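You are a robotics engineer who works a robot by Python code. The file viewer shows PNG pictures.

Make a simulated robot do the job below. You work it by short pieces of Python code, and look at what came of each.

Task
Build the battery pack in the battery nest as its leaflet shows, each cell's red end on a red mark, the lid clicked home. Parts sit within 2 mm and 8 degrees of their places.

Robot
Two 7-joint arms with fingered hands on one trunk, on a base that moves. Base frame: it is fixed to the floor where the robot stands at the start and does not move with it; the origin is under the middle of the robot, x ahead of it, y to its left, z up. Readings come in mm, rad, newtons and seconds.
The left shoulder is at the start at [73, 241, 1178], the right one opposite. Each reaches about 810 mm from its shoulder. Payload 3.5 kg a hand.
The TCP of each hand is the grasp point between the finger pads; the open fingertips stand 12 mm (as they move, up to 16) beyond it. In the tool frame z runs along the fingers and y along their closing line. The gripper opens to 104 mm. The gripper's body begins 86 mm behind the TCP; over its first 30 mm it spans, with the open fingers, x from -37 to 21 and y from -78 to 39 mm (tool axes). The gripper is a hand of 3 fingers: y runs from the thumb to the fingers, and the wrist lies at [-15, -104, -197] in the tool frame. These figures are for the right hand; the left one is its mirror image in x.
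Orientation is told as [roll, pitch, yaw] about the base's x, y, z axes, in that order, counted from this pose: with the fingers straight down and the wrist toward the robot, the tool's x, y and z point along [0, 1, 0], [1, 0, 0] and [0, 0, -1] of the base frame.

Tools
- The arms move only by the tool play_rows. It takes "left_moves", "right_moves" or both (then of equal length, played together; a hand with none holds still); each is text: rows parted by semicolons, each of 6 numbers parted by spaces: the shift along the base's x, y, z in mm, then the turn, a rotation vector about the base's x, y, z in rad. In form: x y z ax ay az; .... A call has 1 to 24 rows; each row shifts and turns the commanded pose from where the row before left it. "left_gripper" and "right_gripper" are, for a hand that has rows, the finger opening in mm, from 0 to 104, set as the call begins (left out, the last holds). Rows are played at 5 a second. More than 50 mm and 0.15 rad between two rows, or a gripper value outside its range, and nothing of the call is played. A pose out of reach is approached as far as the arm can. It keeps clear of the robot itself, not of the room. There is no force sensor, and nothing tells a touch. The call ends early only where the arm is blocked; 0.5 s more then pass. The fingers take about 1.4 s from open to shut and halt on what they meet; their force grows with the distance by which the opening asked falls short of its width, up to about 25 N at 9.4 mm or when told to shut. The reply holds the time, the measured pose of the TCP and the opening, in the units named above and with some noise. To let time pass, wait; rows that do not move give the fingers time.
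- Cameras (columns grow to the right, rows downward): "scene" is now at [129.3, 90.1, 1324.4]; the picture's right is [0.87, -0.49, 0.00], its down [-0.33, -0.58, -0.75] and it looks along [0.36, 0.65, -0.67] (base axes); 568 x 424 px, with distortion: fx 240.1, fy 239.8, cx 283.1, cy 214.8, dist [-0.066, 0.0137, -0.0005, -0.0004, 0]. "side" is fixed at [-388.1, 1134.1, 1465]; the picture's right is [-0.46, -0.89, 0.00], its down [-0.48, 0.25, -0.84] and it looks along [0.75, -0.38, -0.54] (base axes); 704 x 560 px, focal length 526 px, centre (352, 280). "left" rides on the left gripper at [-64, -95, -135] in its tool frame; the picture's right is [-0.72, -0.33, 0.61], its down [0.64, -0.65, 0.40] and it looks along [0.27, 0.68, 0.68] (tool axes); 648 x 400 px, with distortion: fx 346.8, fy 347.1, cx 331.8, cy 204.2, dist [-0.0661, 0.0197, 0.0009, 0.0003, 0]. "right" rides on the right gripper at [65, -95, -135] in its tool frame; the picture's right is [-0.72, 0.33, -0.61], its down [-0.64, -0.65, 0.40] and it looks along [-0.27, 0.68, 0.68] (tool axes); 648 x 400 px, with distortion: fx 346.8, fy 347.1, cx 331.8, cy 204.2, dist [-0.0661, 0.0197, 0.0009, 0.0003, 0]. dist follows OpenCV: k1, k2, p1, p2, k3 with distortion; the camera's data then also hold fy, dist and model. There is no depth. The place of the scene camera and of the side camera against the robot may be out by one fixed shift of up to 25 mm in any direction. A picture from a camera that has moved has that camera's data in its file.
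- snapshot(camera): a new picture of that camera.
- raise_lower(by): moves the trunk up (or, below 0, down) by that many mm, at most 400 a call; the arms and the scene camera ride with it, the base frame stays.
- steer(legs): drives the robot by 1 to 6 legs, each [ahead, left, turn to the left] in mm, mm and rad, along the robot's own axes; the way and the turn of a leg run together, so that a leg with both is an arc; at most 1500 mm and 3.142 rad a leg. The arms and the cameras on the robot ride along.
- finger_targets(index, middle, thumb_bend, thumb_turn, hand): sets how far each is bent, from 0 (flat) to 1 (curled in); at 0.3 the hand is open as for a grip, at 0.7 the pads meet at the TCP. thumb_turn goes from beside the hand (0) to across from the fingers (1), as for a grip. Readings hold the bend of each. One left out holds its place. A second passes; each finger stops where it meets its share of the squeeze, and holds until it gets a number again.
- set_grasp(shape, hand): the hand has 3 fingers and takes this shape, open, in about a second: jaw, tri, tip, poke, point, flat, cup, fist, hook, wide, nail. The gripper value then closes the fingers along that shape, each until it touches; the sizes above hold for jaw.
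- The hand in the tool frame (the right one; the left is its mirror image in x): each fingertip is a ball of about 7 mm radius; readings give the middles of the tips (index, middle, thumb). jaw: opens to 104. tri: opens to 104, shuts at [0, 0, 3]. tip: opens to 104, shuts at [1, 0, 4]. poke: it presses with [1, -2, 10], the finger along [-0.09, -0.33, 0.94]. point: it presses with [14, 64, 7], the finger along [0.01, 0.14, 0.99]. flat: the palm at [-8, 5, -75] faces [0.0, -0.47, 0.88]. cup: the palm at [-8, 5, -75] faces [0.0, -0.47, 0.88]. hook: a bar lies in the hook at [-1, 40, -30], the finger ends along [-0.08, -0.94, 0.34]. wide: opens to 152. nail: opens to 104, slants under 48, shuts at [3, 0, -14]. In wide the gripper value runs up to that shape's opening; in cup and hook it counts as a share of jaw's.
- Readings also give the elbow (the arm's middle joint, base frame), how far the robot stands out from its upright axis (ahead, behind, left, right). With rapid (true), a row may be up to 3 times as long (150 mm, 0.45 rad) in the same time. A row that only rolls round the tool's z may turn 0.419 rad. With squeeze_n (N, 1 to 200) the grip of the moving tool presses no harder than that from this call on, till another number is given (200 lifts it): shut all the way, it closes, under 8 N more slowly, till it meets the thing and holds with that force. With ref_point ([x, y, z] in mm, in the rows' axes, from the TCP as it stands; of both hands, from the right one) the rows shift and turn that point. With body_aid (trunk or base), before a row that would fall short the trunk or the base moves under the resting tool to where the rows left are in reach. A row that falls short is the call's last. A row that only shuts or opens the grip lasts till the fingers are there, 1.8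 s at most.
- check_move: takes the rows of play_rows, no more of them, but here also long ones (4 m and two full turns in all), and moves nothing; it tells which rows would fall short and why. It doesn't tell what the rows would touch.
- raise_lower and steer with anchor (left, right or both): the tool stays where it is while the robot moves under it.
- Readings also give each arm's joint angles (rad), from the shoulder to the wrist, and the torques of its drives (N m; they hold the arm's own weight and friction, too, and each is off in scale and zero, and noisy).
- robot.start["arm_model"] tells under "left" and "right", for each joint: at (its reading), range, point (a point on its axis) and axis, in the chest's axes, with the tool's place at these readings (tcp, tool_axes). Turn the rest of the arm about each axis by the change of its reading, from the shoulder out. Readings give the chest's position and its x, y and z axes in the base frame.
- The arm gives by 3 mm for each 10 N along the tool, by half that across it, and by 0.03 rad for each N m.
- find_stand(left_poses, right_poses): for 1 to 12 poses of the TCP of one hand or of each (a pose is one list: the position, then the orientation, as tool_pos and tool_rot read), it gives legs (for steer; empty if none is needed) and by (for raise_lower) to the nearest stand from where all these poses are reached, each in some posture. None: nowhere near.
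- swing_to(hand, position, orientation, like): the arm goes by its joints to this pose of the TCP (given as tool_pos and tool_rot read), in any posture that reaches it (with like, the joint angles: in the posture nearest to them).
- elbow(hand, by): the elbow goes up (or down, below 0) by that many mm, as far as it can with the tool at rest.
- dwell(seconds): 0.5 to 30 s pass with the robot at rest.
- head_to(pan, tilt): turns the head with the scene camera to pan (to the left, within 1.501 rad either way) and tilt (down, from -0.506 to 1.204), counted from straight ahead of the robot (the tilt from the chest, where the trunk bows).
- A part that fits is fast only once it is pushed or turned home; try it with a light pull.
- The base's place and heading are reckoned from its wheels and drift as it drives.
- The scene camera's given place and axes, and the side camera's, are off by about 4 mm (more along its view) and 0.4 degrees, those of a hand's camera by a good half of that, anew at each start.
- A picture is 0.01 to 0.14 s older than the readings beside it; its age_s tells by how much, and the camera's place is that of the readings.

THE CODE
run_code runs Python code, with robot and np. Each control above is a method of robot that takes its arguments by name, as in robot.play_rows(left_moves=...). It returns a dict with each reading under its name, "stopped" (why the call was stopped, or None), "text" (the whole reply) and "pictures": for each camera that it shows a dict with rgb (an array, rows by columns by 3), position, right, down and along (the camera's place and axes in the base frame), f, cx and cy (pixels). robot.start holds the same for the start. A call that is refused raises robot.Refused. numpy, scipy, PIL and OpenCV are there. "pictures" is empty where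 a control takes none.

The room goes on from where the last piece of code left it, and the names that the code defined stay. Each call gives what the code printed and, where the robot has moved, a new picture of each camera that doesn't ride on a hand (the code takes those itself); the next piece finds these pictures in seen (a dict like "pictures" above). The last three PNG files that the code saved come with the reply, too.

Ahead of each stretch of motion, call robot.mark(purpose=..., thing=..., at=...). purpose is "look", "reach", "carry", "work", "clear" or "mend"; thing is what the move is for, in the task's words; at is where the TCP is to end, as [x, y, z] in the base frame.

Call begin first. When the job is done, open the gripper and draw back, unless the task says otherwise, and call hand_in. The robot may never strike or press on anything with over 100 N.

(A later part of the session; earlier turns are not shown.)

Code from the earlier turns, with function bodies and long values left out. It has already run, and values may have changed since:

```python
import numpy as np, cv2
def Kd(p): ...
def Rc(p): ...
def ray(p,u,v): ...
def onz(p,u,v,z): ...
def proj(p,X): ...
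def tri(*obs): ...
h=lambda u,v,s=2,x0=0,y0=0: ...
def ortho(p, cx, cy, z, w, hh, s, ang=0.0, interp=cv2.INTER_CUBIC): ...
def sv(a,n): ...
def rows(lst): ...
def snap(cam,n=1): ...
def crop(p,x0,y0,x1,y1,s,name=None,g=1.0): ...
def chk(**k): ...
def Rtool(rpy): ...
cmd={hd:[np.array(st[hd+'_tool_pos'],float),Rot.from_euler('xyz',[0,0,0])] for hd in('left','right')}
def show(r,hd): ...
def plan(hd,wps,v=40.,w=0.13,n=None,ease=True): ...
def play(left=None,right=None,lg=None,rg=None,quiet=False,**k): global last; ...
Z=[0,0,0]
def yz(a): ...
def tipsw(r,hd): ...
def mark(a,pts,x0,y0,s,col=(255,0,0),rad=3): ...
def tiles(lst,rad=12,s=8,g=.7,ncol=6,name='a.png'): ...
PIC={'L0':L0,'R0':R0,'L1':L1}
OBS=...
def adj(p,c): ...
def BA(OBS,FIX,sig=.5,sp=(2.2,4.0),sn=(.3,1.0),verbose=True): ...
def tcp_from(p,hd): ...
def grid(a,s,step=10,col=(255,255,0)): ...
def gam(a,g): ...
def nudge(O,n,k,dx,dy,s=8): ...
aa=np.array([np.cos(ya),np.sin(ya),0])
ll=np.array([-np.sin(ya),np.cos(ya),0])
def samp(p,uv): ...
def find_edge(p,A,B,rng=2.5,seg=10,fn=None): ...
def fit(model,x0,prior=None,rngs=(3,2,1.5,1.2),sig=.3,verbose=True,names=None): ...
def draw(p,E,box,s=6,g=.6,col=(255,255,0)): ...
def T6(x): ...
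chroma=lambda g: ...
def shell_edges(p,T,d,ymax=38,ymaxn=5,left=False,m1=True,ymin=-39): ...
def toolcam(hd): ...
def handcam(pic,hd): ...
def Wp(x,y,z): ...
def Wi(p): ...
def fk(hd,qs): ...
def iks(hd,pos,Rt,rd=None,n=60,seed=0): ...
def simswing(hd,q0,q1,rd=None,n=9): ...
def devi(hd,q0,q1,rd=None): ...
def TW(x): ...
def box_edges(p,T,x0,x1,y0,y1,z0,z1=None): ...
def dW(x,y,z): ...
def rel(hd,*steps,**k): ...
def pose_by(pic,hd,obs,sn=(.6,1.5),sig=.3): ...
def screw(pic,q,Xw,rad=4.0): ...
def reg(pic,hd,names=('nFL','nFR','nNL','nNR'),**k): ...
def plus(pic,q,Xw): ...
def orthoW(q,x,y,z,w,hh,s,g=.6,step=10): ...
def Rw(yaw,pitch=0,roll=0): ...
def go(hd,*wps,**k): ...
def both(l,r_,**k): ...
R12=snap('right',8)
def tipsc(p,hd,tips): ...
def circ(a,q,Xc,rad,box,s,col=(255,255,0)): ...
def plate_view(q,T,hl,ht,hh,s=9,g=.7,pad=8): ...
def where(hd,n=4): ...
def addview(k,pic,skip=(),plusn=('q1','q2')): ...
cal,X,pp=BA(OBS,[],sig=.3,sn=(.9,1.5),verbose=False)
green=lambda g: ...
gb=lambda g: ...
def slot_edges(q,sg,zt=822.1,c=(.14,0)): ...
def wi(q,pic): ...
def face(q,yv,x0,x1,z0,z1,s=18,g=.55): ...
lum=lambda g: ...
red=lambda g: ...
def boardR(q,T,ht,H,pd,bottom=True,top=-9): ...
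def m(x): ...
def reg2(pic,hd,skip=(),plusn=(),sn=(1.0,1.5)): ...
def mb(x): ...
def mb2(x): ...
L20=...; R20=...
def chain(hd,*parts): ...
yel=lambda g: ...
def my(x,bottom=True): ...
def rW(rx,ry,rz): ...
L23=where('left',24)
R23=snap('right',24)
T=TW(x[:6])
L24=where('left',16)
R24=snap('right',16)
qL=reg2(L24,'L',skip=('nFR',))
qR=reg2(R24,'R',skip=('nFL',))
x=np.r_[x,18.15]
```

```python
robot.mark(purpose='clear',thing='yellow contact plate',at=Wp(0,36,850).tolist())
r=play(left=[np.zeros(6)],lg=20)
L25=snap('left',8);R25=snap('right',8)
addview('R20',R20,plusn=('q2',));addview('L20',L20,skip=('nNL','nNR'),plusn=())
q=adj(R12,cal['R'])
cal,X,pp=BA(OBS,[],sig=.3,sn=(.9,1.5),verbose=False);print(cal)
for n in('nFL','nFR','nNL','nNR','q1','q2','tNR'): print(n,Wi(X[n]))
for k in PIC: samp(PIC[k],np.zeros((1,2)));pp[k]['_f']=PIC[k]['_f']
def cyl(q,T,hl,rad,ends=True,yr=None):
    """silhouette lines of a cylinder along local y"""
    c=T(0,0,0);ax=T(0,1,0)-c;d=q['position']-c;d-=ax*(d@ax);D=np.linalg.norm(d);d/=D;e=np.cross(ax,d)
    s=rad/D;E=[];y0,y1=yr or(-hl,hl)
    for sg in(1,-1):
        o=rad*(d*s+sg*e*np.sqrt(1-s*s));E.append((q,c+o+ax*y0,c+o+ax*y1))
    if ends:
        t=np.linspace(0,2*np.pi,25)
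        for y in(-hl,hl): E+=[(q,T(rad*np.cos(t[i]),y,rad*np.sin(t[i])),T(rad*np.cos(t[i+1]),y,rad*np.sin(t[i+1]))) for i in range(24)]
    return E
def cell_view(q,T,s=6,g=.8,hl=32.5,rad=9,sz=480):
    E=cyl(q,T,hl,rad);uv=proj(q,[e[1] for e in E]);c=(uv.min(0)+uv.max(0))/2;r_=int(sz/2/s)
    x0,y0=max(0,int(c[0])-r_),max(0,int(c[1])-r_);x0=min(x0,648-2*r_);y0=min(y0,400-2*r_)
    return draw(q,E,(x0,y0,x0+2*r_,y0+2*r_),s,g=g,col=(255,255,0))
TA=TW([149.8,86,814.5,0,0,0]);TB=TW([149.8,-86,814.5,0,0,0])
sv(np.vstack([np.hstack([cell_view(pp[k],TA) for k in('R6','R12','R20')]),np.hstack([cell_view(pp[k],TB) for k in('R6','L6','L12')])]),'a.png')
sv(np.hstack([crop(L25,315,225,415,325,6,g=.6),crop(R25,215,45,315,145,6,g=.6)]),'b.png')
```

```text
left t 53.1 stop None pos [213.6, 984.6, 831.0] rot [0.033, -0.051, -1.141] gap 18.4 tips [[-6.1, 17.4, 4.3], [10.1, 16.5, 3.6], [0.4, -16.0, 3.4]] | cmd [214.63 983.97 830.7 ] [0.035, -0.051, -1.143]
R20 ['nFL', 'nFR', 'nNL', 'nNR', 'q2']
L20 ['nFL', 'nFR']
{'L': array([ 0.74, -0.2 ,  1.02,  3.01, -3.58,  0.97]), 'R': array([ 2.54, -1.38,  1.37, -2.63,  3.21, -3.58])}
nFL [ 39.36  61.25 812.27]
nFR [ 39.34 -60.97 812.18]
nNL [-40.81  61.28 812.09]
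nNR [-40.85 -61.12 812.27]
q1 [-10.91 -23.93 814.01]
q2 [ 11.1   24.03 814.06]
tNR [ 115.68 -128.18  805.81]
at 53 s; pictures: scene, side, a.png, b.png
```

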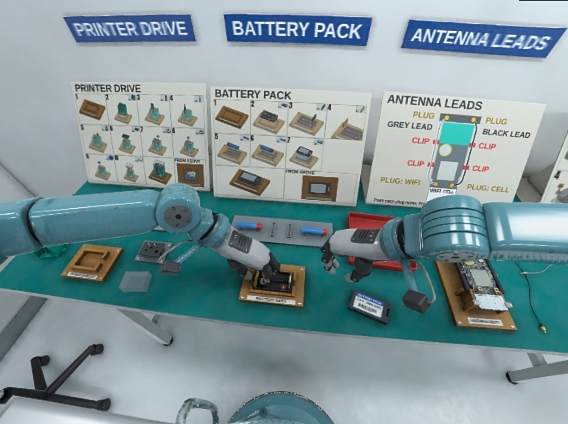

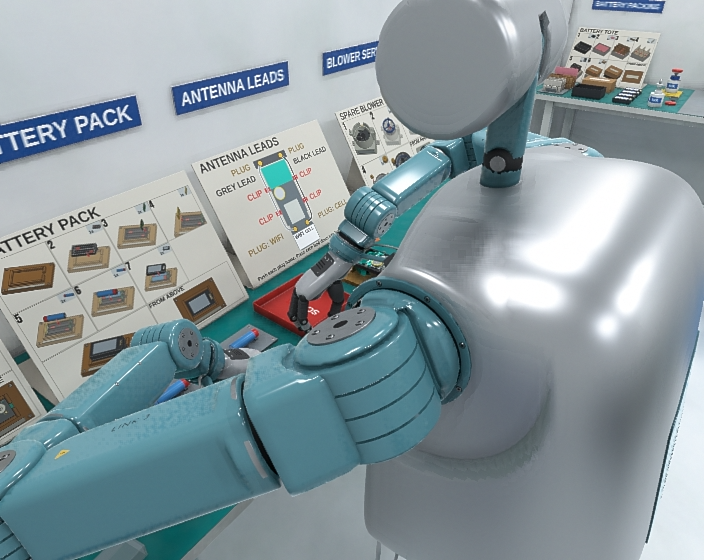

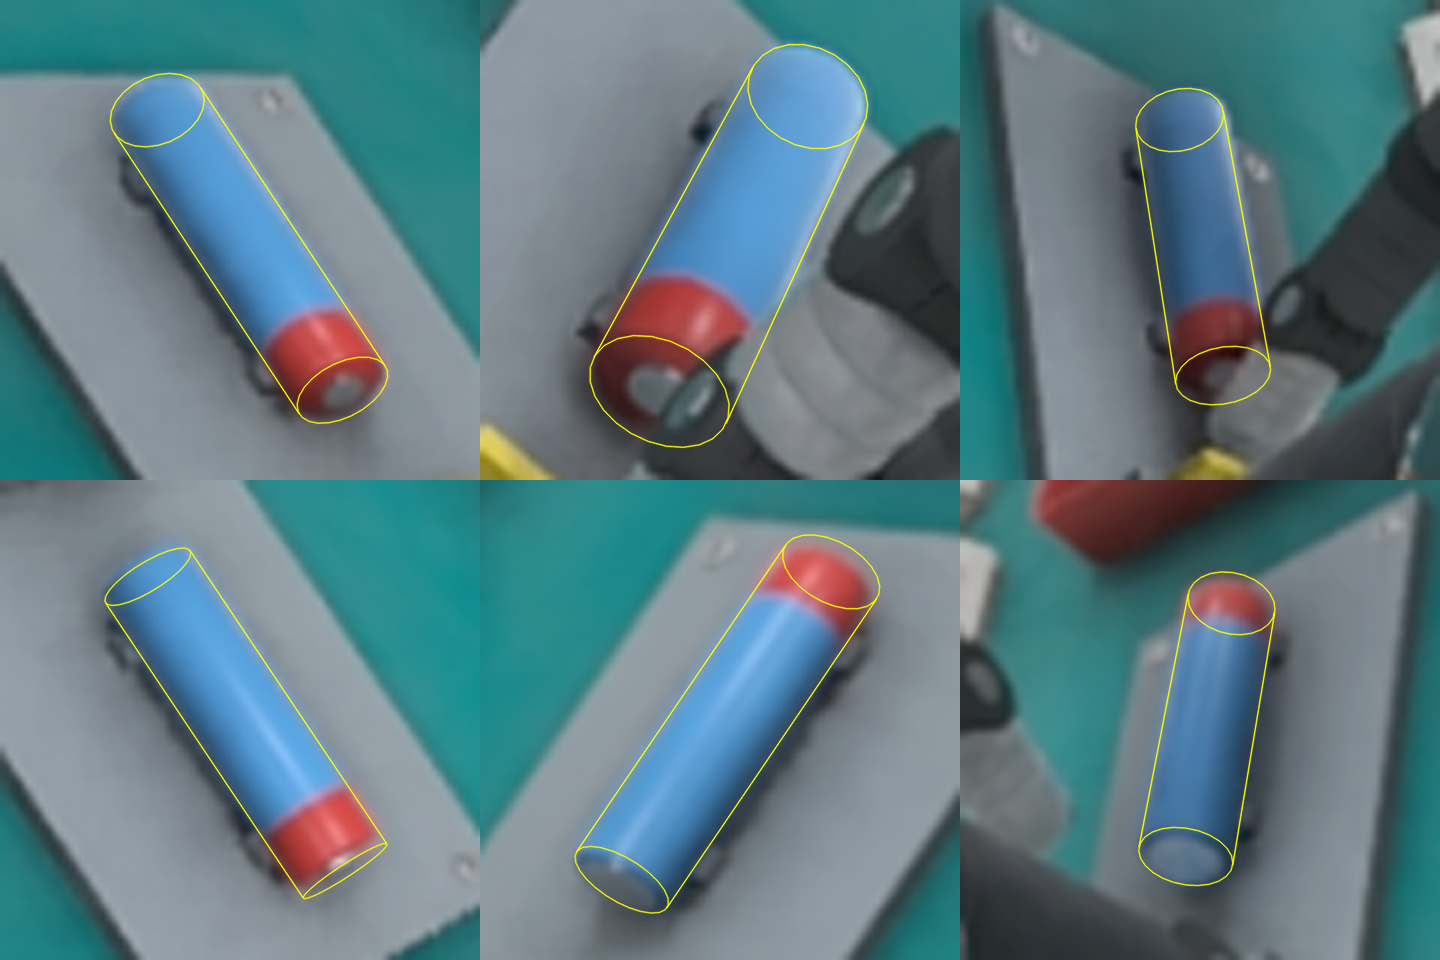

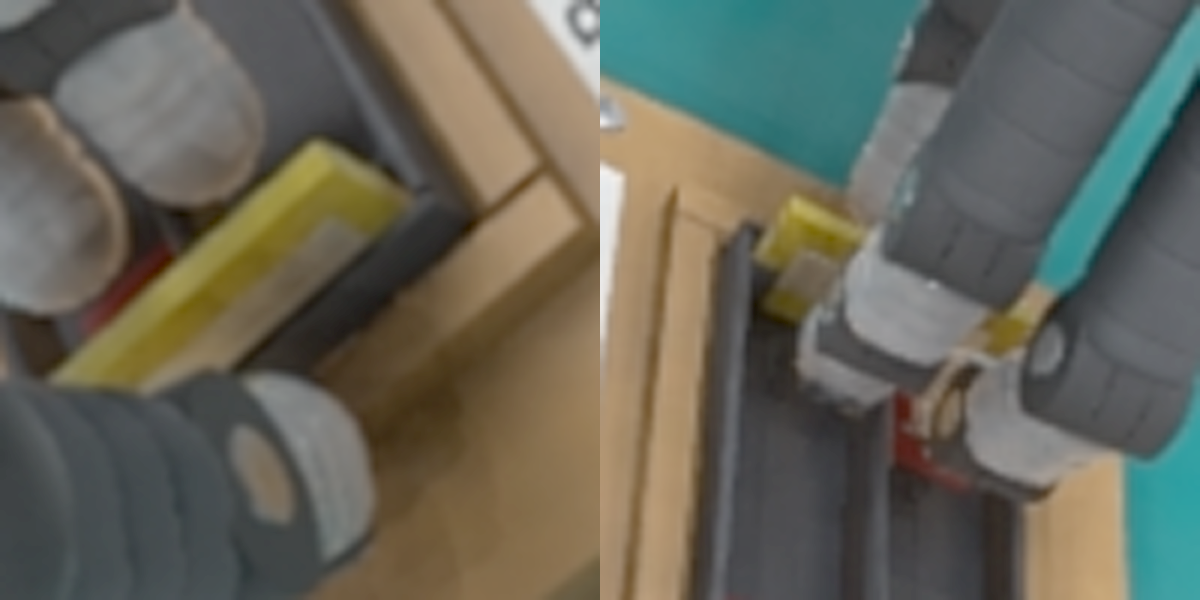

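```python
lr=chain('left',([((0,36.5,852),None),((90,75,868),(-35,-2)),((150,86,848),(0,-2))],dict(v=32,w=.14)),([((150,86,821),None)],dict(v=10)))
l2=[np.r_[dW(0,0,45),Z],np.r_[dW(-100,-50,0),yz(-120)],np.r_[dW(-40,-36,-25),yz(-60)],np.r_[dW(0,0,-10),Z]]
print(len(lr),chk(left_moves=rows(lr+l2)))
```

```text
20 every row is in reach
at 53 s; pictures: scene, side
```

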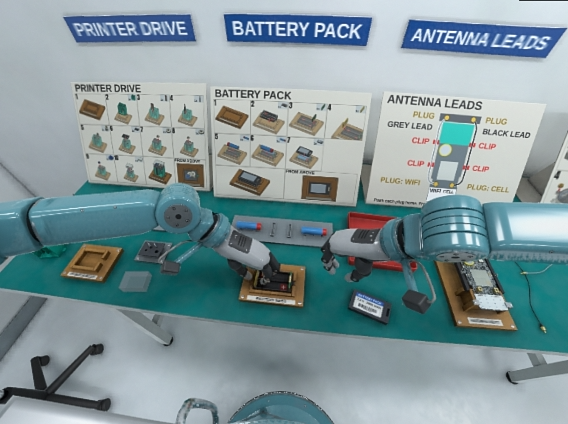

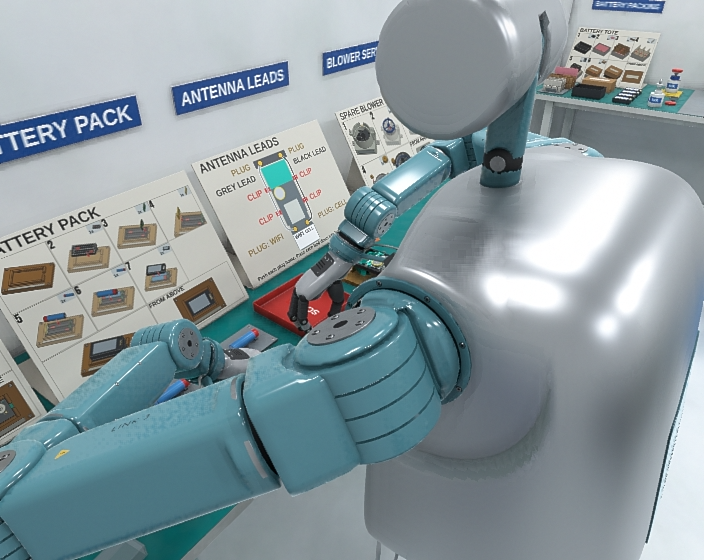

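```python
robot.mark(purpose='reach',thing='first cell',at=Wp(150,86,821).tolist())
lr=chain('left',([((-1,36.5,850),None)],dict(n=2)),([((90,75,868),(-38,-2)),((150.3,85.5,846),(0,-2))],dict(v=32,w=.14)),([((150.3,85.5,820.8),None)],dict(v=10)))
r=play(left=lr,lg=36);print(r['left_joint angles'])
L26=where('left',12);R26=snap('right',12)
qL=adj(L26,cal['L']);samp(qL,np.zeros((1,2)));qR=reg2(R26,'R',plusn=('q2',))
TA=TW([149.8,86.3,814.5,0,0,0])
sv(np.hstack([cell_view(qL,TA,4,sz=700),cell_view(qR,TA,8,sz=700)]),'a.png');crop(R26,190,50,330,240,6,'b.png',g=.6);
```

```text
left t 57.6 stop None pos [326.5, 1096.4, 820.5] rot [-0.001, -0.035, 0.466] gap 34.5 tips [[-6.0, 25.1, 4.7], [11.7, 24.8, 4.3], [-0.2, -25.0, 2.7]] | cmd [ 327.96 1095.82  820.8 ] [-0.0, -0.035, 0.466]
[1.124, 0.625, -1.351, 1.81, 0.436, -1.274, 1.239]
left at [150.51  87.03 821.35] rpy [-0.06 -2.14  0.05] cmd [150.3  85.5 820.8] read [149.26  86.68 820.5 ]
['nFL', 'nFR', 'nNL', 'nNR', 'q2'] pose fix [-0.67 -0.27  0.46 -0.69 -0.37  0.19] [ 0.07  0.01  0.07 -0.14  0.01 -0.13 -0.04 -0.04 -0.11  0.32]
Traceback (most recent call last):
  File "code67", line 8, in <module>
    sv(np.hstack([cell_view(qL,TA,4,sz=700),cell_view(qR,TA,8,sz=700)]),'a.png');crop(R26,190,50,330,240,6,'b.png',g=.6);
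       ~~~~~~~~~^^^^^^^^^^^^^^^^^^^^^^^^^^^^^^^^^^^^^^^^^^^^^^^^^^^^^^^
ValueError: all the input array dimensions except for the concatenation axis must match exactly, but along dimension 0, the array at index 0 has size 696 and the array at index 1 has size 688
at 58 s; pictures: scene, side
```

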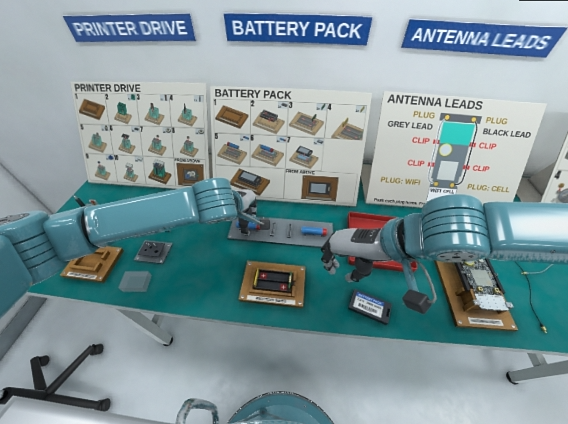

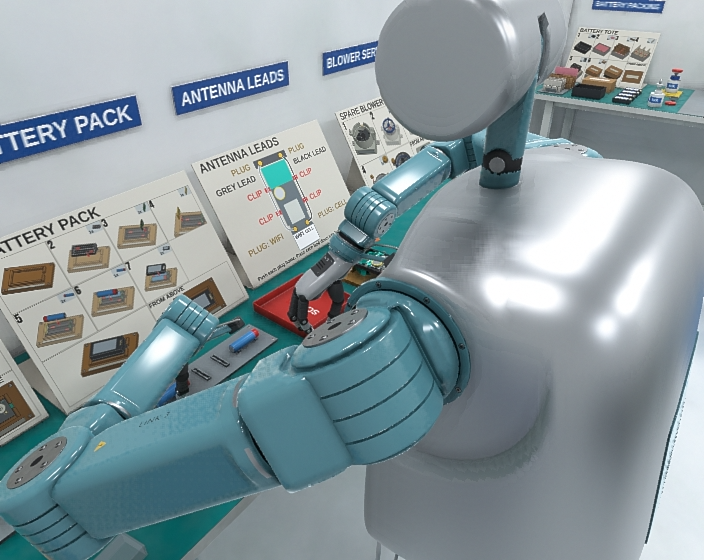

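```python
def hs(*A):
    H=max(a.shape[0] for a in A);return np.hstack([np.pad(a,((0,H-a.shape[0]),(0,0),(0,0))) for a in A])
sv(hs(cell_view(qL,TA,4,sz=700),cell_view(qR,TA,8,sz=700)),'a.png');crop(R26,190,50,330,240,6,'b.png',g=.6);
```

```text
at 58 s; pictures: a.png, b.png
```

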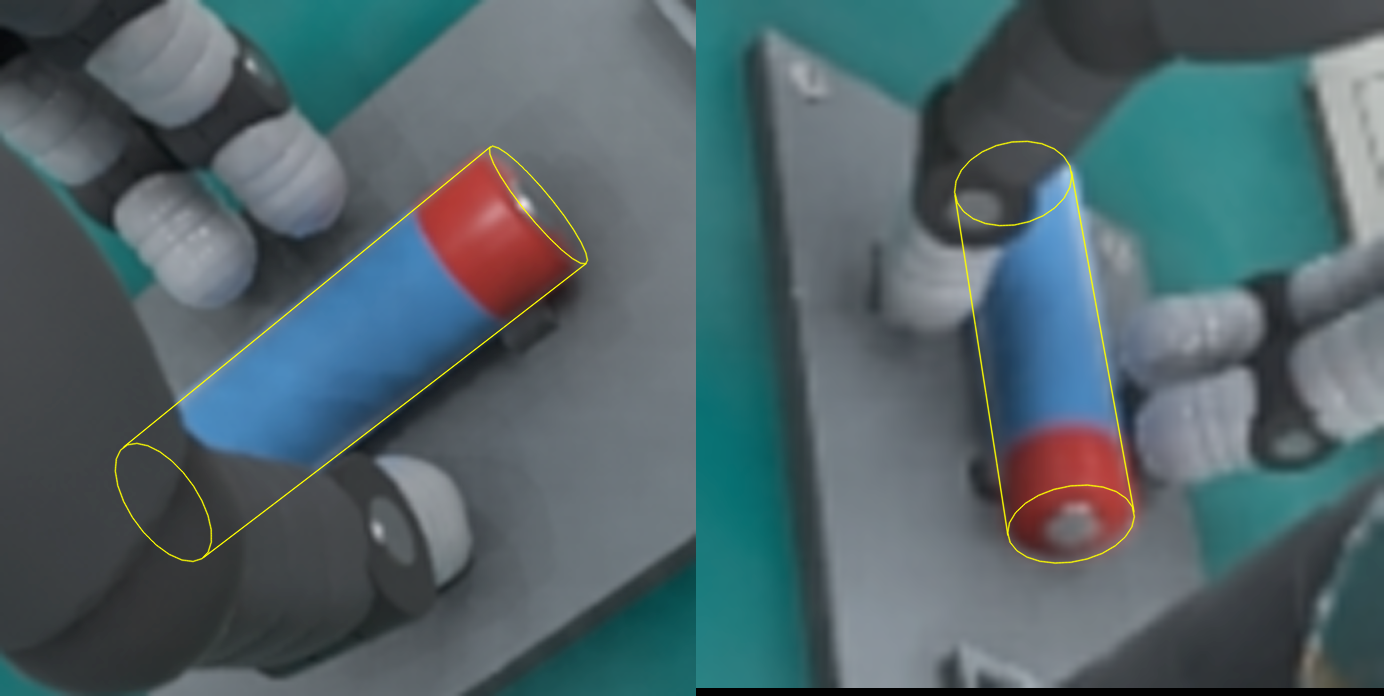

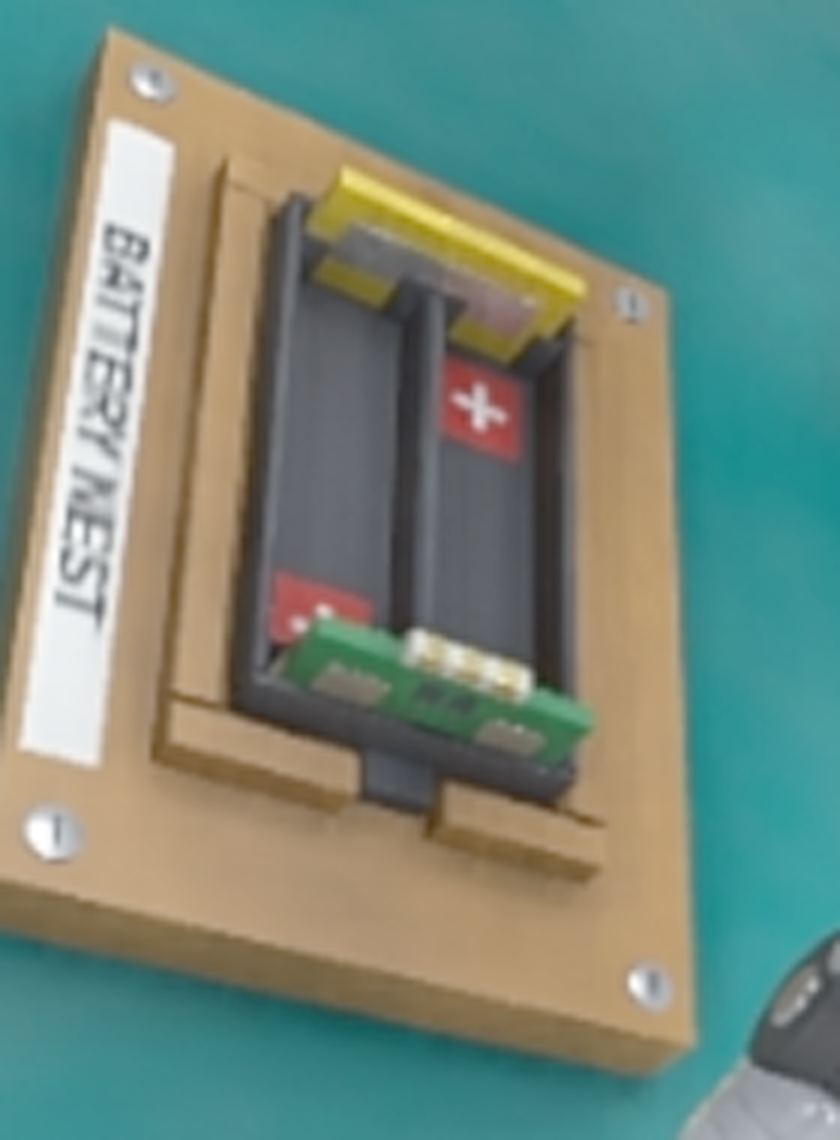

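```python
r=play(left=[np.zeros(6)],lg=0,squeeze_n=12)
L27=snap('left',4)
robot.mark(purpose='carry',thing='first cell',at=Wp(11,0,834).tolist())
lr=chain('left',([((150.3,85.5,835),None)],dict(n=2)),([((125,80,868),(-35,-2)),((40,25,872),(-130,-2)),((10.6,0,862),(-176,-2)),((10.6,0,852),(-180,-2))],dict(v=32,w=.145)))
c=chk(left_moves=rows(lr[:24]));print(len(lr),c)
r=play(left=lr[:2]);L28=snap('left',2)
sv(hs(crop(L27,270,190,450,370,4,g=.7),crop(L28,270,190,450,370,4,g=.7)),'c.png')
if 12<r['left_finger_gap']<20 and c.startswith('every'):
    r=play(left=lr[2:])
    L29=where('left',16);R29=snap('right',16)
    crop(L29,260,140,540,400,4,'a.png',g=.7);crop(R29,190,30,350,240,5,'b.png',g=.7)
```

```text
left t 59.1 stop None pos [327.7, 1096.4, 821.9] rot [-0.002, -0.038, 0.465] gap 12.3 tips [[-6.2, 11.6, 3.4], [11.1, 13.0, 4.1], [-0.1, -15.9, 3.3]] | cmd [ 327.96 1095.82  820.8 ] [-0.0, -0.035, 0.466]
26 every row is in reach
left t 59.9 stop None pos [326.6, 1096.2, 835.1] rot [-0.003, -0.035, 0.464] gap 11.0 tips [[-6.2, 11.2, 3.8], [11.2, 12.1, 4.0], [-0.1, -15.9, 3.3]] | cmd [ 327.96 1095.82  835.  ] [-0.0, -0.035, 0.466]
at 60 s; pictures: scene, side, c.png
```

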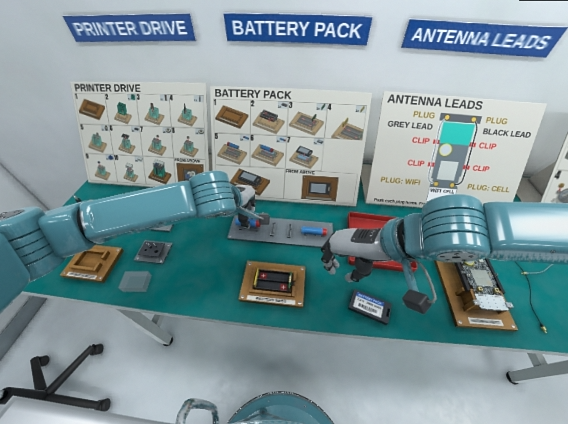

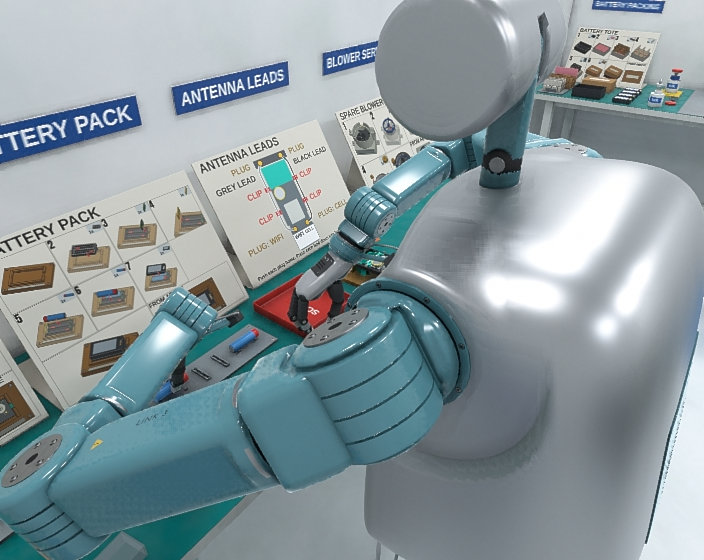

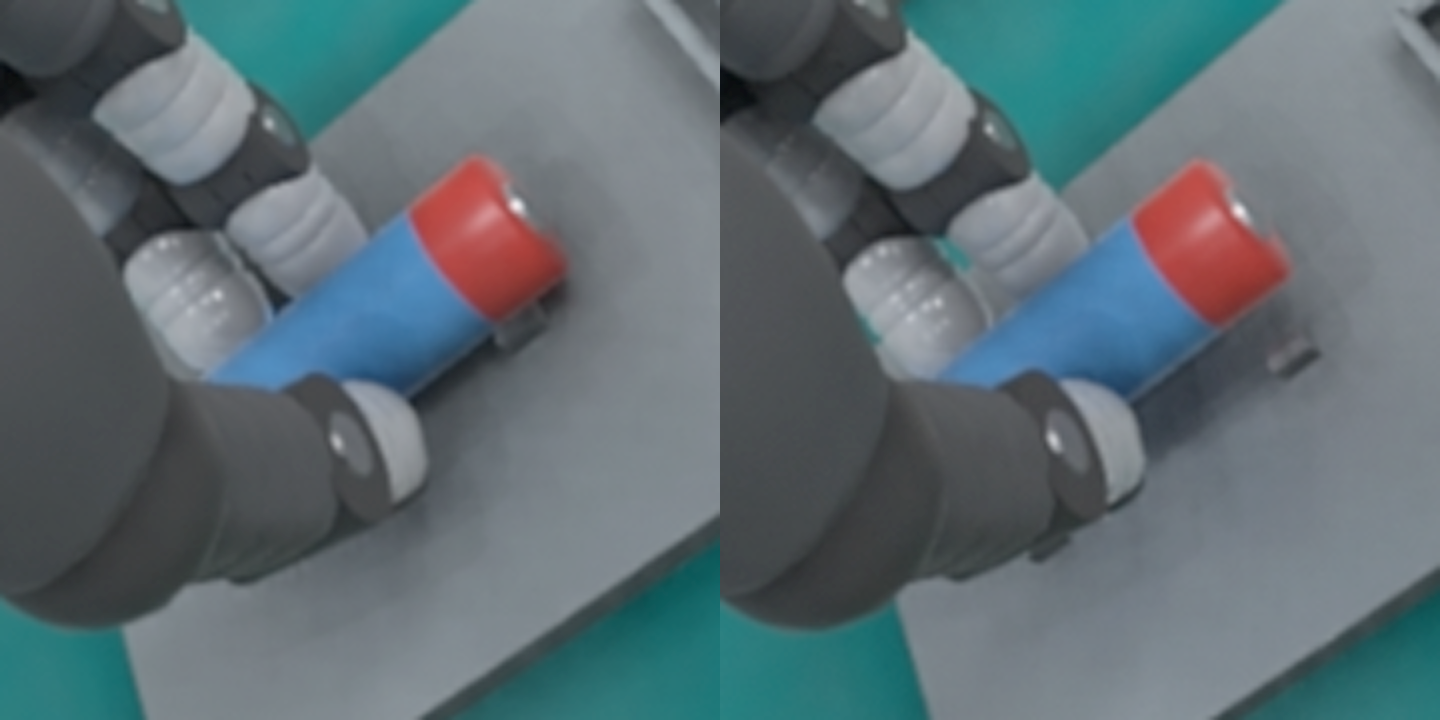

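```python
L28=snap('left',12)
r=robot.dwell(seconds=1.0);last=r;show(r,'left')
L28b=snap('left',12)
def cellfit_hand(pic,hd,sgn=1):
    hp=handcam(pic,hd)
    blue=lambda g:np.abs(g[:,2]-g[:,0])
    def mm(x):
        T=T6([x[0],0,x[1],0,0,x[2]]);E=cyl(hp,T,32,9,False,yr=(-30,-21) if hd=='left' else (21,30))
        return [e+(chroma if hd=='left' else blue,) for e in E]
    return mm
def redc(pic,box):
    x0,y0,x1,y1=box;a=pic['rgb'][y0:y1,x0:x1].astype(float);w=np.clip((a[...,0]-a[...,1]-25)/30,0,1)
    yy,xx=np.mgrid[y0:y1,x0:x1];return np.array([(w*xx).sum(),(w*yy).sum()])/w.sum(),w.sum()
for p in(L26,L27,L28,L28b): print(redc(p,(350,210,440,290)))
```

```text
left t 60.9 stop None pos [326.7, 1096.2, 835.0] rot [-0.003, -0.035, 0.464] gap 11.0 tips [[-6.2, 11.2, 3.8], [11.2, 12.1, 4.0], [-0.1, -15.9, 3.3]] | cmd [ 327.96 1095.82  835.  ] [-0.0, -0.035, 0.466]
(array([388.87, 247.63]), np.float64(885.1666666666666))
(array([390.27, 249.16]), np.float64(889.8))
(array([391.23, 250.63]), np.float64(910.2))
(array([391.22, 250.63]), np.float64(910.6666666666666))
at 61 s; pictures: scene, side
```

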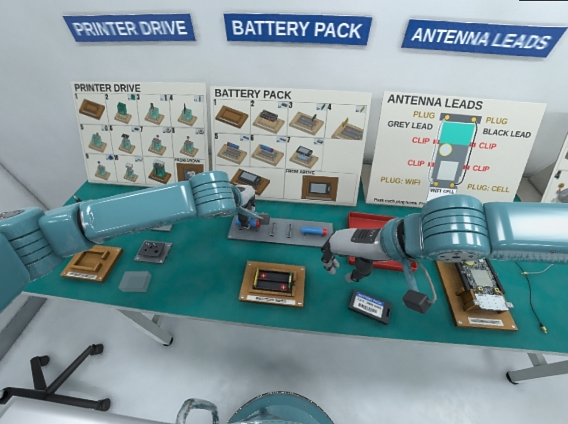

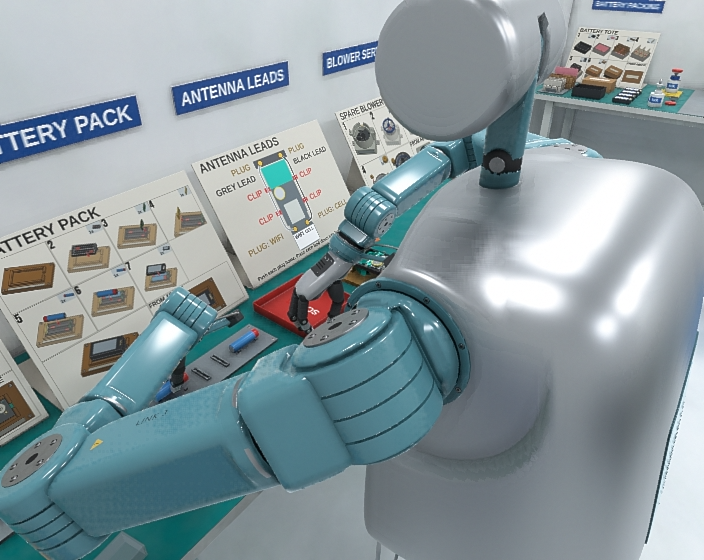

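```python
r=play(left=lr[2:])
L29=where('left',16);R29=snap('right',16);print(redc(L29,(350,210,440,290)))
crop(L29,260,140,540,400,4,'a.png',g=.7);crop(R29,190,30,350,240,5,'b.png',g=.7);
```

```text
left t 66.2 stop None pos [241.4, 957.2, 851.2] rot [0.001, -0.039, -2.679] gap 9.5 tips [[-6.2, 11.2, 3.8], [11.2, 12.1, 4.0], [0.6, -15.2, 2.6]] | cmd [241.57 956.66 852.  ] [-0.0, -0.035, -2.676]
left at [ 10.77   1.58 852.94] rpy [ -0.05  -2.07 179.9 ] cmd [ 10.6   0.  852. ] read [ 10.69   0.56 851.2 ]
(array([394.39, 252.07]), np.float64(1084.3))
at 66 s; pictures: scene, side, a.png, b.png
```

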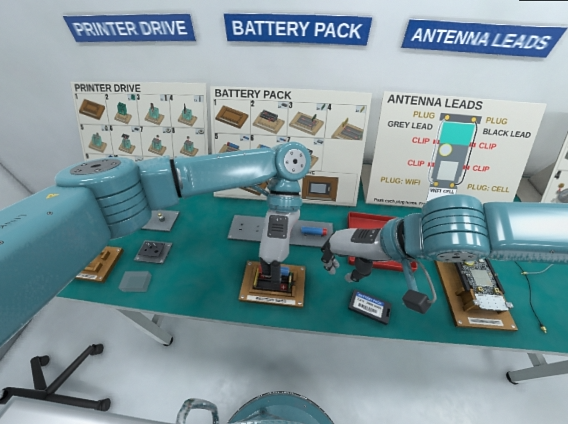

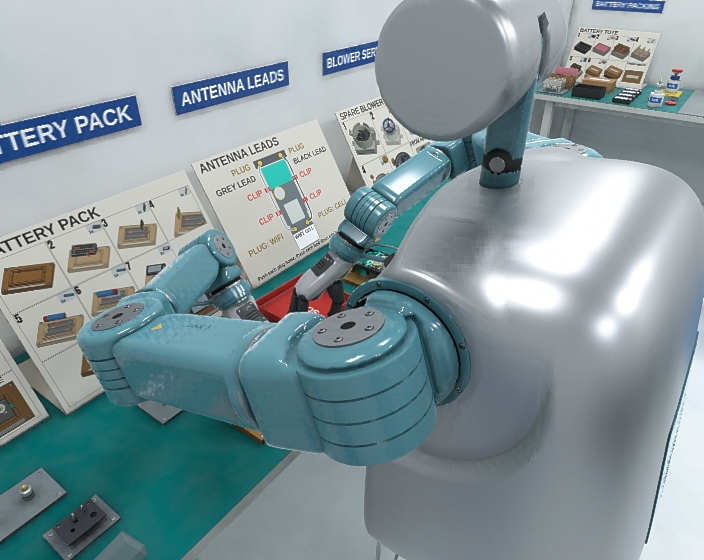

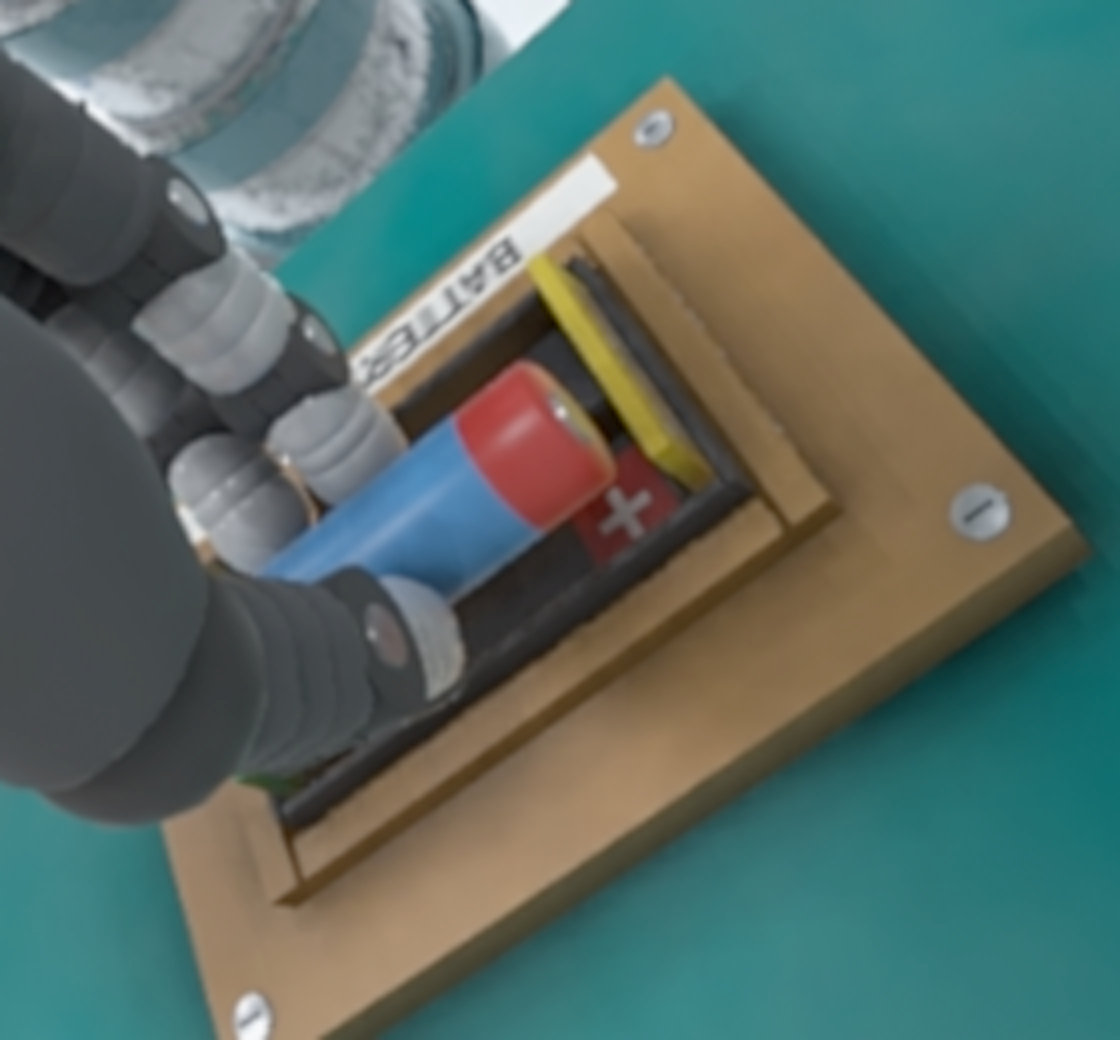

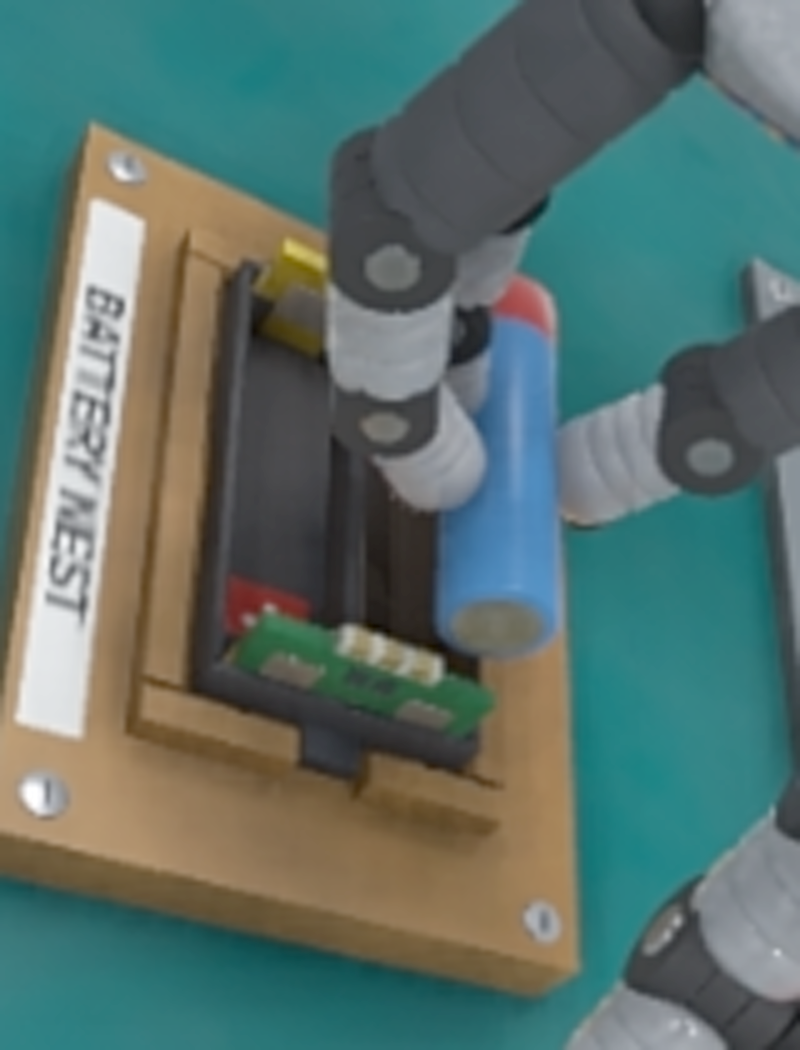

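```python
qL=reg2(L29,'L',skip=('nNR',));qR=reg2(R29,'R')
blue=lambda g:np.abs(g[:,2]-g[:,0])
bg=lambda g:np.abs(g[:,2]-g[:,1])
def arc(q,T,y,rad,a0,a1,fn=None,n=6):
    t=np.radians(np.linspace(a0,a1,n+1));P_=[T(rad*np.cos(a),y,rad*np.sin(a)) for a in t]
    return [(q,P_[i],P_[i+1],fn) for i in range(n)]
def mc(x):
    T=TW([x[0],x[1],x[2],x[3],0,x[4]]);rad,hl,band,rd=x[5:9]
    s1=cyl(qL,T,hl,rad,False,yr=(8,19));s2=cyl(qL,T,hl,rad,False,yr=(22,30));s3=cyl(qR,T,hl,rad,False,yr=(-30,-16));s4=cyl(qR,T,hl,rad,False,yr=(8,19))
    E=[e+(blue,) for e in s1+s3]+[e+(chroma,) for e in s2]
    E+=arc(qL,T,band,rad,0,120,blue)+arc(qR,T,band,rad,50,110,blue,3)+arc(qR,T,-hl,rd,0,360,blue,10)
    return E
x=fit(mc,[12,-1,843.5,0,0,9,32,20,7],[3,3,3,5,5,.3,1,2,1],rngs=(5,3,2,1.5),names='x y z rx rz rad hl band rd'.split())
T=TW([x[0],x[1],x[2],x[3],0,x[4]])
sv(hs(draw(qL,mc(x)+arc(qL,T,x[6],9,0,360,n=24),(310,205,440,325),6,g=.7),draw(qR,mc(x)+arc(qR,T,-x[6],9,0,360,n=24),(250,75,320,175),7,g=.7)),'a.png')
```

```text
['nFL', 'nNL'] pose fix [-0.07  1.92  0.89 -0.58  0.31  0.83] [-0.05  0.01  0.06  0.01]
['nFR', 'nNL', 'nNR'] pose fix [-0.75 -0.25  0.52  0.06 -0.46  0.17] [-0.05 -0.01  0.01  0.    0.02 -0.  ]
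x=12.98(0.11) y=-0.57(0.99) z=842.86(0.16) rx=0.51(0.41) rz=-0.60(0.26) rad=8.98(0.05) hl=32.31(0.97) band=21.91(0.99) rd=8.13(0.17)
res [(4, -0.15), (4, 0.21), (3, 0.31), (3, -0.25), (3, 0.0), (3, -0.02), (1, 0.14), (1, 0.07), (1, 0.06), (1, 0.0), (1, -0.1), (1, -0.15), (1, 0.35), (1, -0.12), (1, -0.19), (1, -0.59), (1, 0.88), (1, -0.21), (1, -0.24), (1, 0.02), (1, 1.42), (1, -0.62), (1, -0.05), (1, 0.26), (1, 0.03)]
at 66 s; pictures: a.png
```

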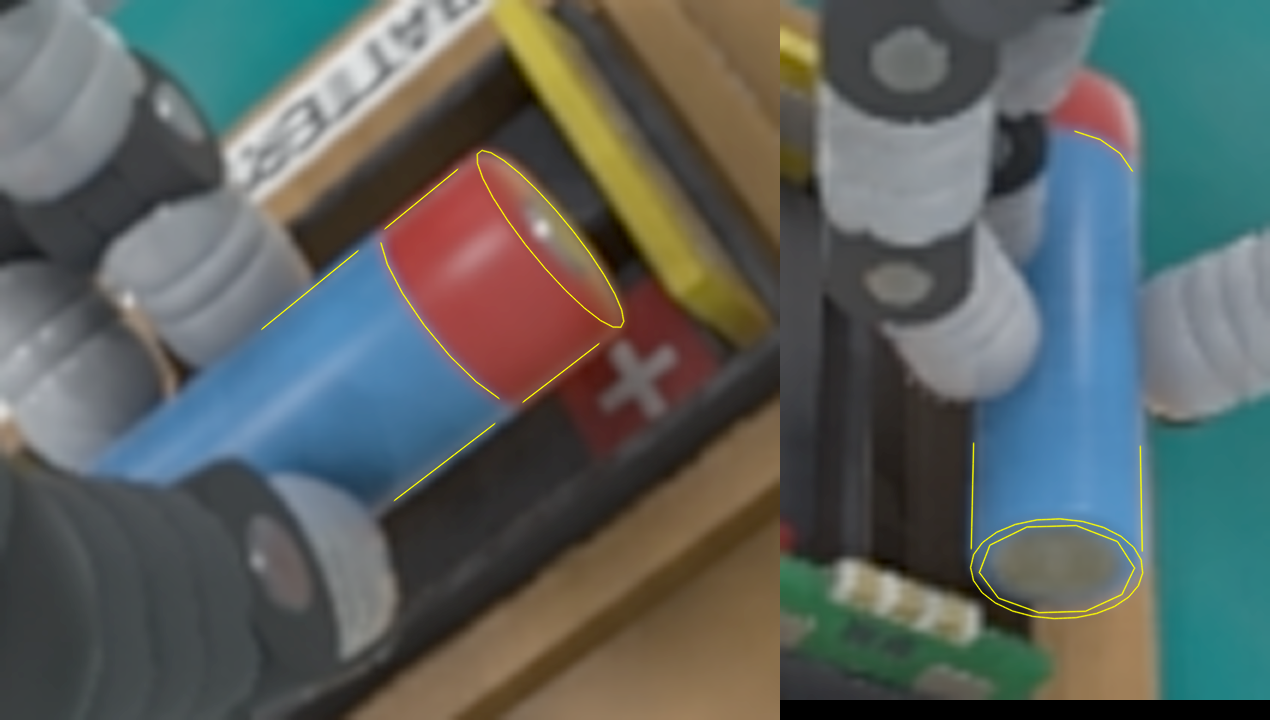

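```python
xc=x.copy()
r=play(left=plan('left',[(cmd['left'][0]+dW(-1.9,.2,-6),rW(-.5,0,.6)),(cmd['left'][0]+dW(-1.9,.2,-18),Z)],v=3.5))
L30=where('left',16);R30=snap('right',16)
qL=reg2(L30,'L',skip=('nNR',));qR=reg2(R30,'R')
def mc2(x):
    T=TW([x[0],x[1],x[2],x[3],0,x[4]]);rad,hl,band=9,32,22.2-.6
    s1=cyl(qL,T,hl,rad,False,yr=(8,19));s2=cyl(qL,T,hl,rad,False,yr=(22,30));s3=cyl(qR,T,hl,rad,False,yr=(-22,-12))
    return [e+(blue,) for e in s1+s3]+[e+(chroma,) for e in s2]+arc(qL,T,band,rad,0,120,blue)+arc(qR,T,band,rad,50,110,blue,3)
x=fit(mc2,[11.1,0,825,0,0],[3,3,3,.7,.7],rngs=(3,2,1.5),names='x y z rx rz'.split())
sv(hs(draw(qL,mc2(x),(310,205,440,325),6,g=.7),draw(qR,mc2(x),(225,75,320,190),6,g=.7)),'a.png')
```

```text
left t 68.1 stop None pos [239.8, 956.3, 833.8] rot [0.007, -0.034, -2.669] gap 10.0 tips [[-5.0, 10.5, 4.9], [11.2, 12.1, 4.0], [-1.3, -15.1, 3.1]] | cmd [239.78 955.99 834.  ] [0.009, -0.035, -2.666]
left at [  9.46   0.37 833.69] rpy [   0.56   -1.93 -179.48] cmd [  8.7   0.2 834. ] read [  8.86   0.47 833.8 ]
['nFL', 'nNL'] pose fix [-0.61 -0.34 -0.18  0.45 -0.12  0.17] [-0.01  0.02  0.01 -0.03]
['nFL', 'nFR', 'nNL', 'nNR'] pose fix [-0.66 -0.32  0.6  -0.69 -0.74  0.3 ] [-0.04  0.14  0.02 -0.05  0.02 -0.07 -0.01 -0.01]
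x=10.85(0.13) y=-0.19(0.10) z=826.00(0.17) rx=-0.16(0.45) rz=2.07(0.36)
res [(2, 1.7), (4, -0.28), (2, 0.18), (2, -0.32), (3, 1.54), (3, -0.25), (1, 0.12), (1, 0.14), (1, 0.08), (1, 0.03), (1, -0.11), (1, -0.29), (1, 0.02), (1, -0.1), (1, -0.05)]
at 68 s; pictures: scene, side, a.png
```

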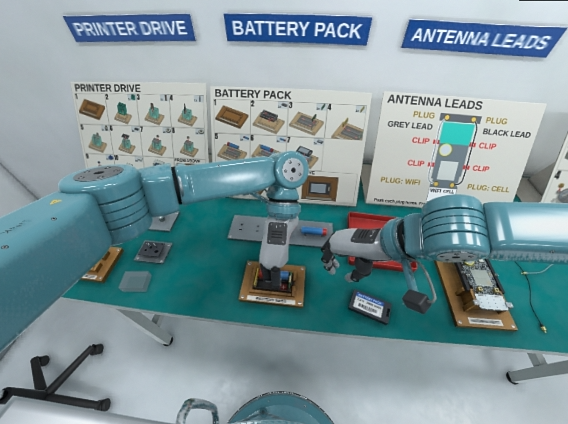

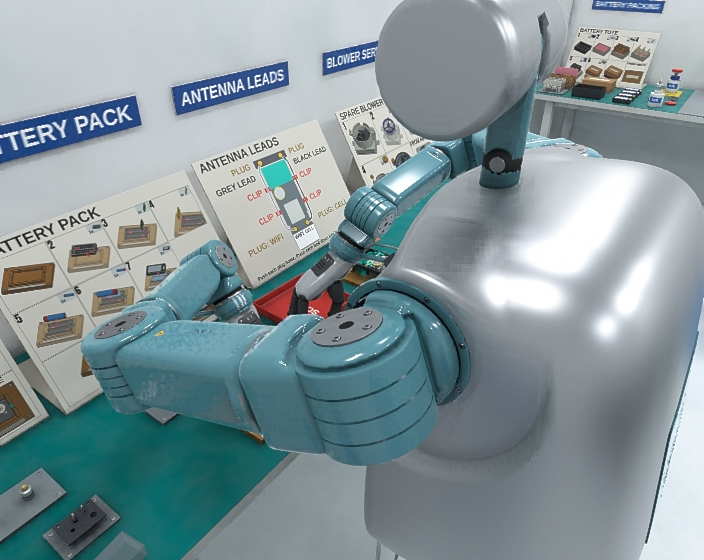

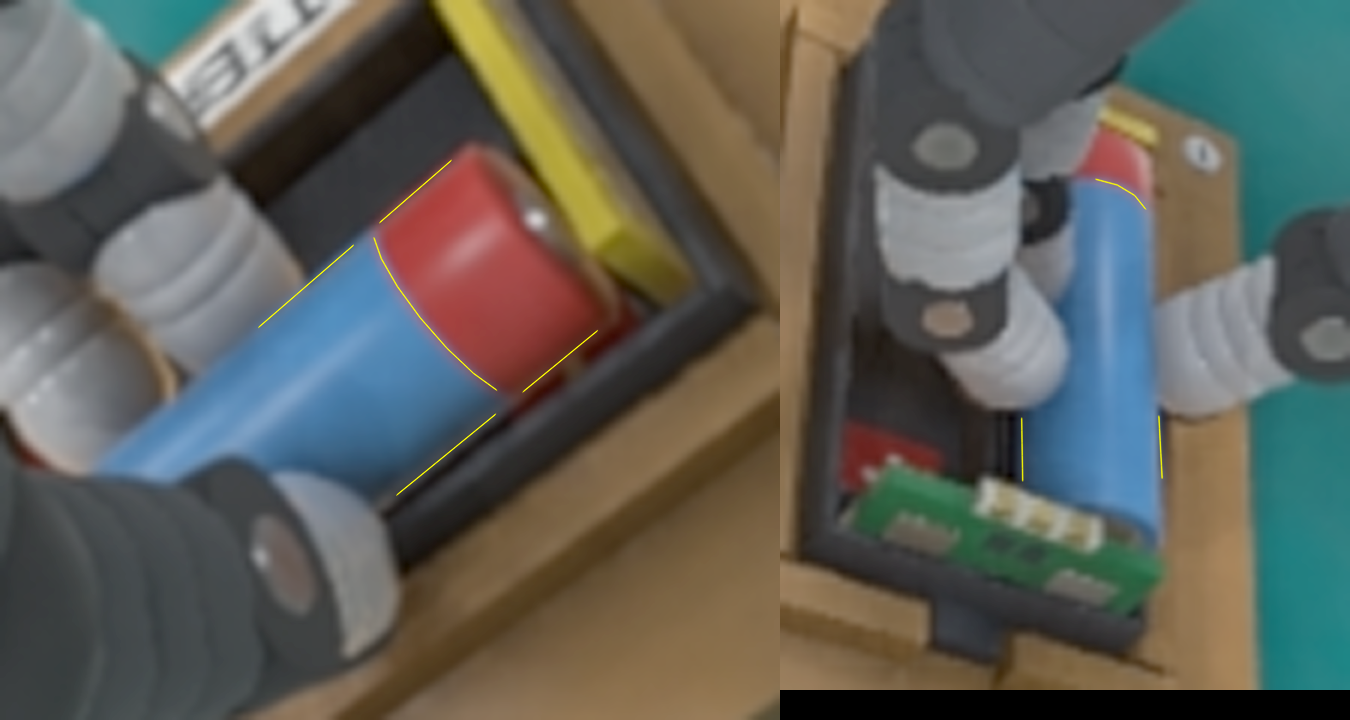

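```python
robot.mark(purpose='clear',thing='first cell',at=Wp(9,0,860).tolist())
r=play(left=[np.zeros(6)]*2,lg=26)
L31=where('left',16);R31=snap('right',16)
qL=reg2(L31,'L',skip=('nNR',));qR=reg2(R31,'R')
def mc2(x):
    T=TW([x[0],x[1],x[2],x[3],0,x[4]]);rad,hl,band=9,32,22.2-.6
    s1=cyl(qL,T,hl,rad,False,yr=(-5,19));s2=cyl(qL,T,hl,rad,False,yr=(22,30));s3=cyl(qR,T,hl,rad,False,yr=(-22,-12))
    return [e+(blue,) for e in s1[1:]+s3]+[e+(chroma,) for e in s2[1:]]+arc(qL,T,band,rad,0,120,blue)+arc(qR,T,band,rad,50,110,blue,3)
x=fit(mc2,[11.1,0,823,0,0],[3,3,3,3,1],rngs=(4,3,2,1.5),names='x y z rx rz'.split())
sv(hs(draw(qL,mc2(x),(310,205,440,325),6,g=.7),draw(qR,mc2(x),(225,75,320,190),6,g=.7)),'a.png')
```

```text
left t 69.4 stop None pos [239.9, 956.4, 833.7] rot [0.007, -0.034, -2.669] gap 25.2 tips [[-4.9, 20.4, 3.9], [11.2, 19.9, 3.6], [0.0, -22.1, 3.3]] | cmd [239.78 955.99 834.  ] [0.009, -0.035, -2.666]
left at [  9.66   0.41 833.64] rpy [   0.56   -1.91 -179.48] cmd [  8.7   0.2 834. ] read [  8.99   0.52 833.7 ]
['nFL', 'nNL'] pose fix [-0.56 -0.37 -0.07  0.31 -0.19  0.04] [-0.01  0.01 -0.   -0.02]
['nFL', 'nFR', 'nNL', 'nNR'] pose fix [-0.65 -0.35  0.51 -0.98 -0.61  0.21] [-0.01  0.12  0.02 -0.   -0.03 -0.02  0.   -0.07]
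x=10.99(0.12) y=-0.16(0.11) z=823.12(0.16) rx=-0.61(0.44) rz=1.04(0.33)
res [(8, -0.02), (2, 0.35), (2, -0.6), (3, 0.07), (1, -0.02), (1, 0.02), (1, 0.09), (1, 0.01), (1, 0.02), (1, -0.15), (1, 0.1), (1, -0.01), (1, -0.01)]
at 69 s; pictures: scene, side, a.png
```

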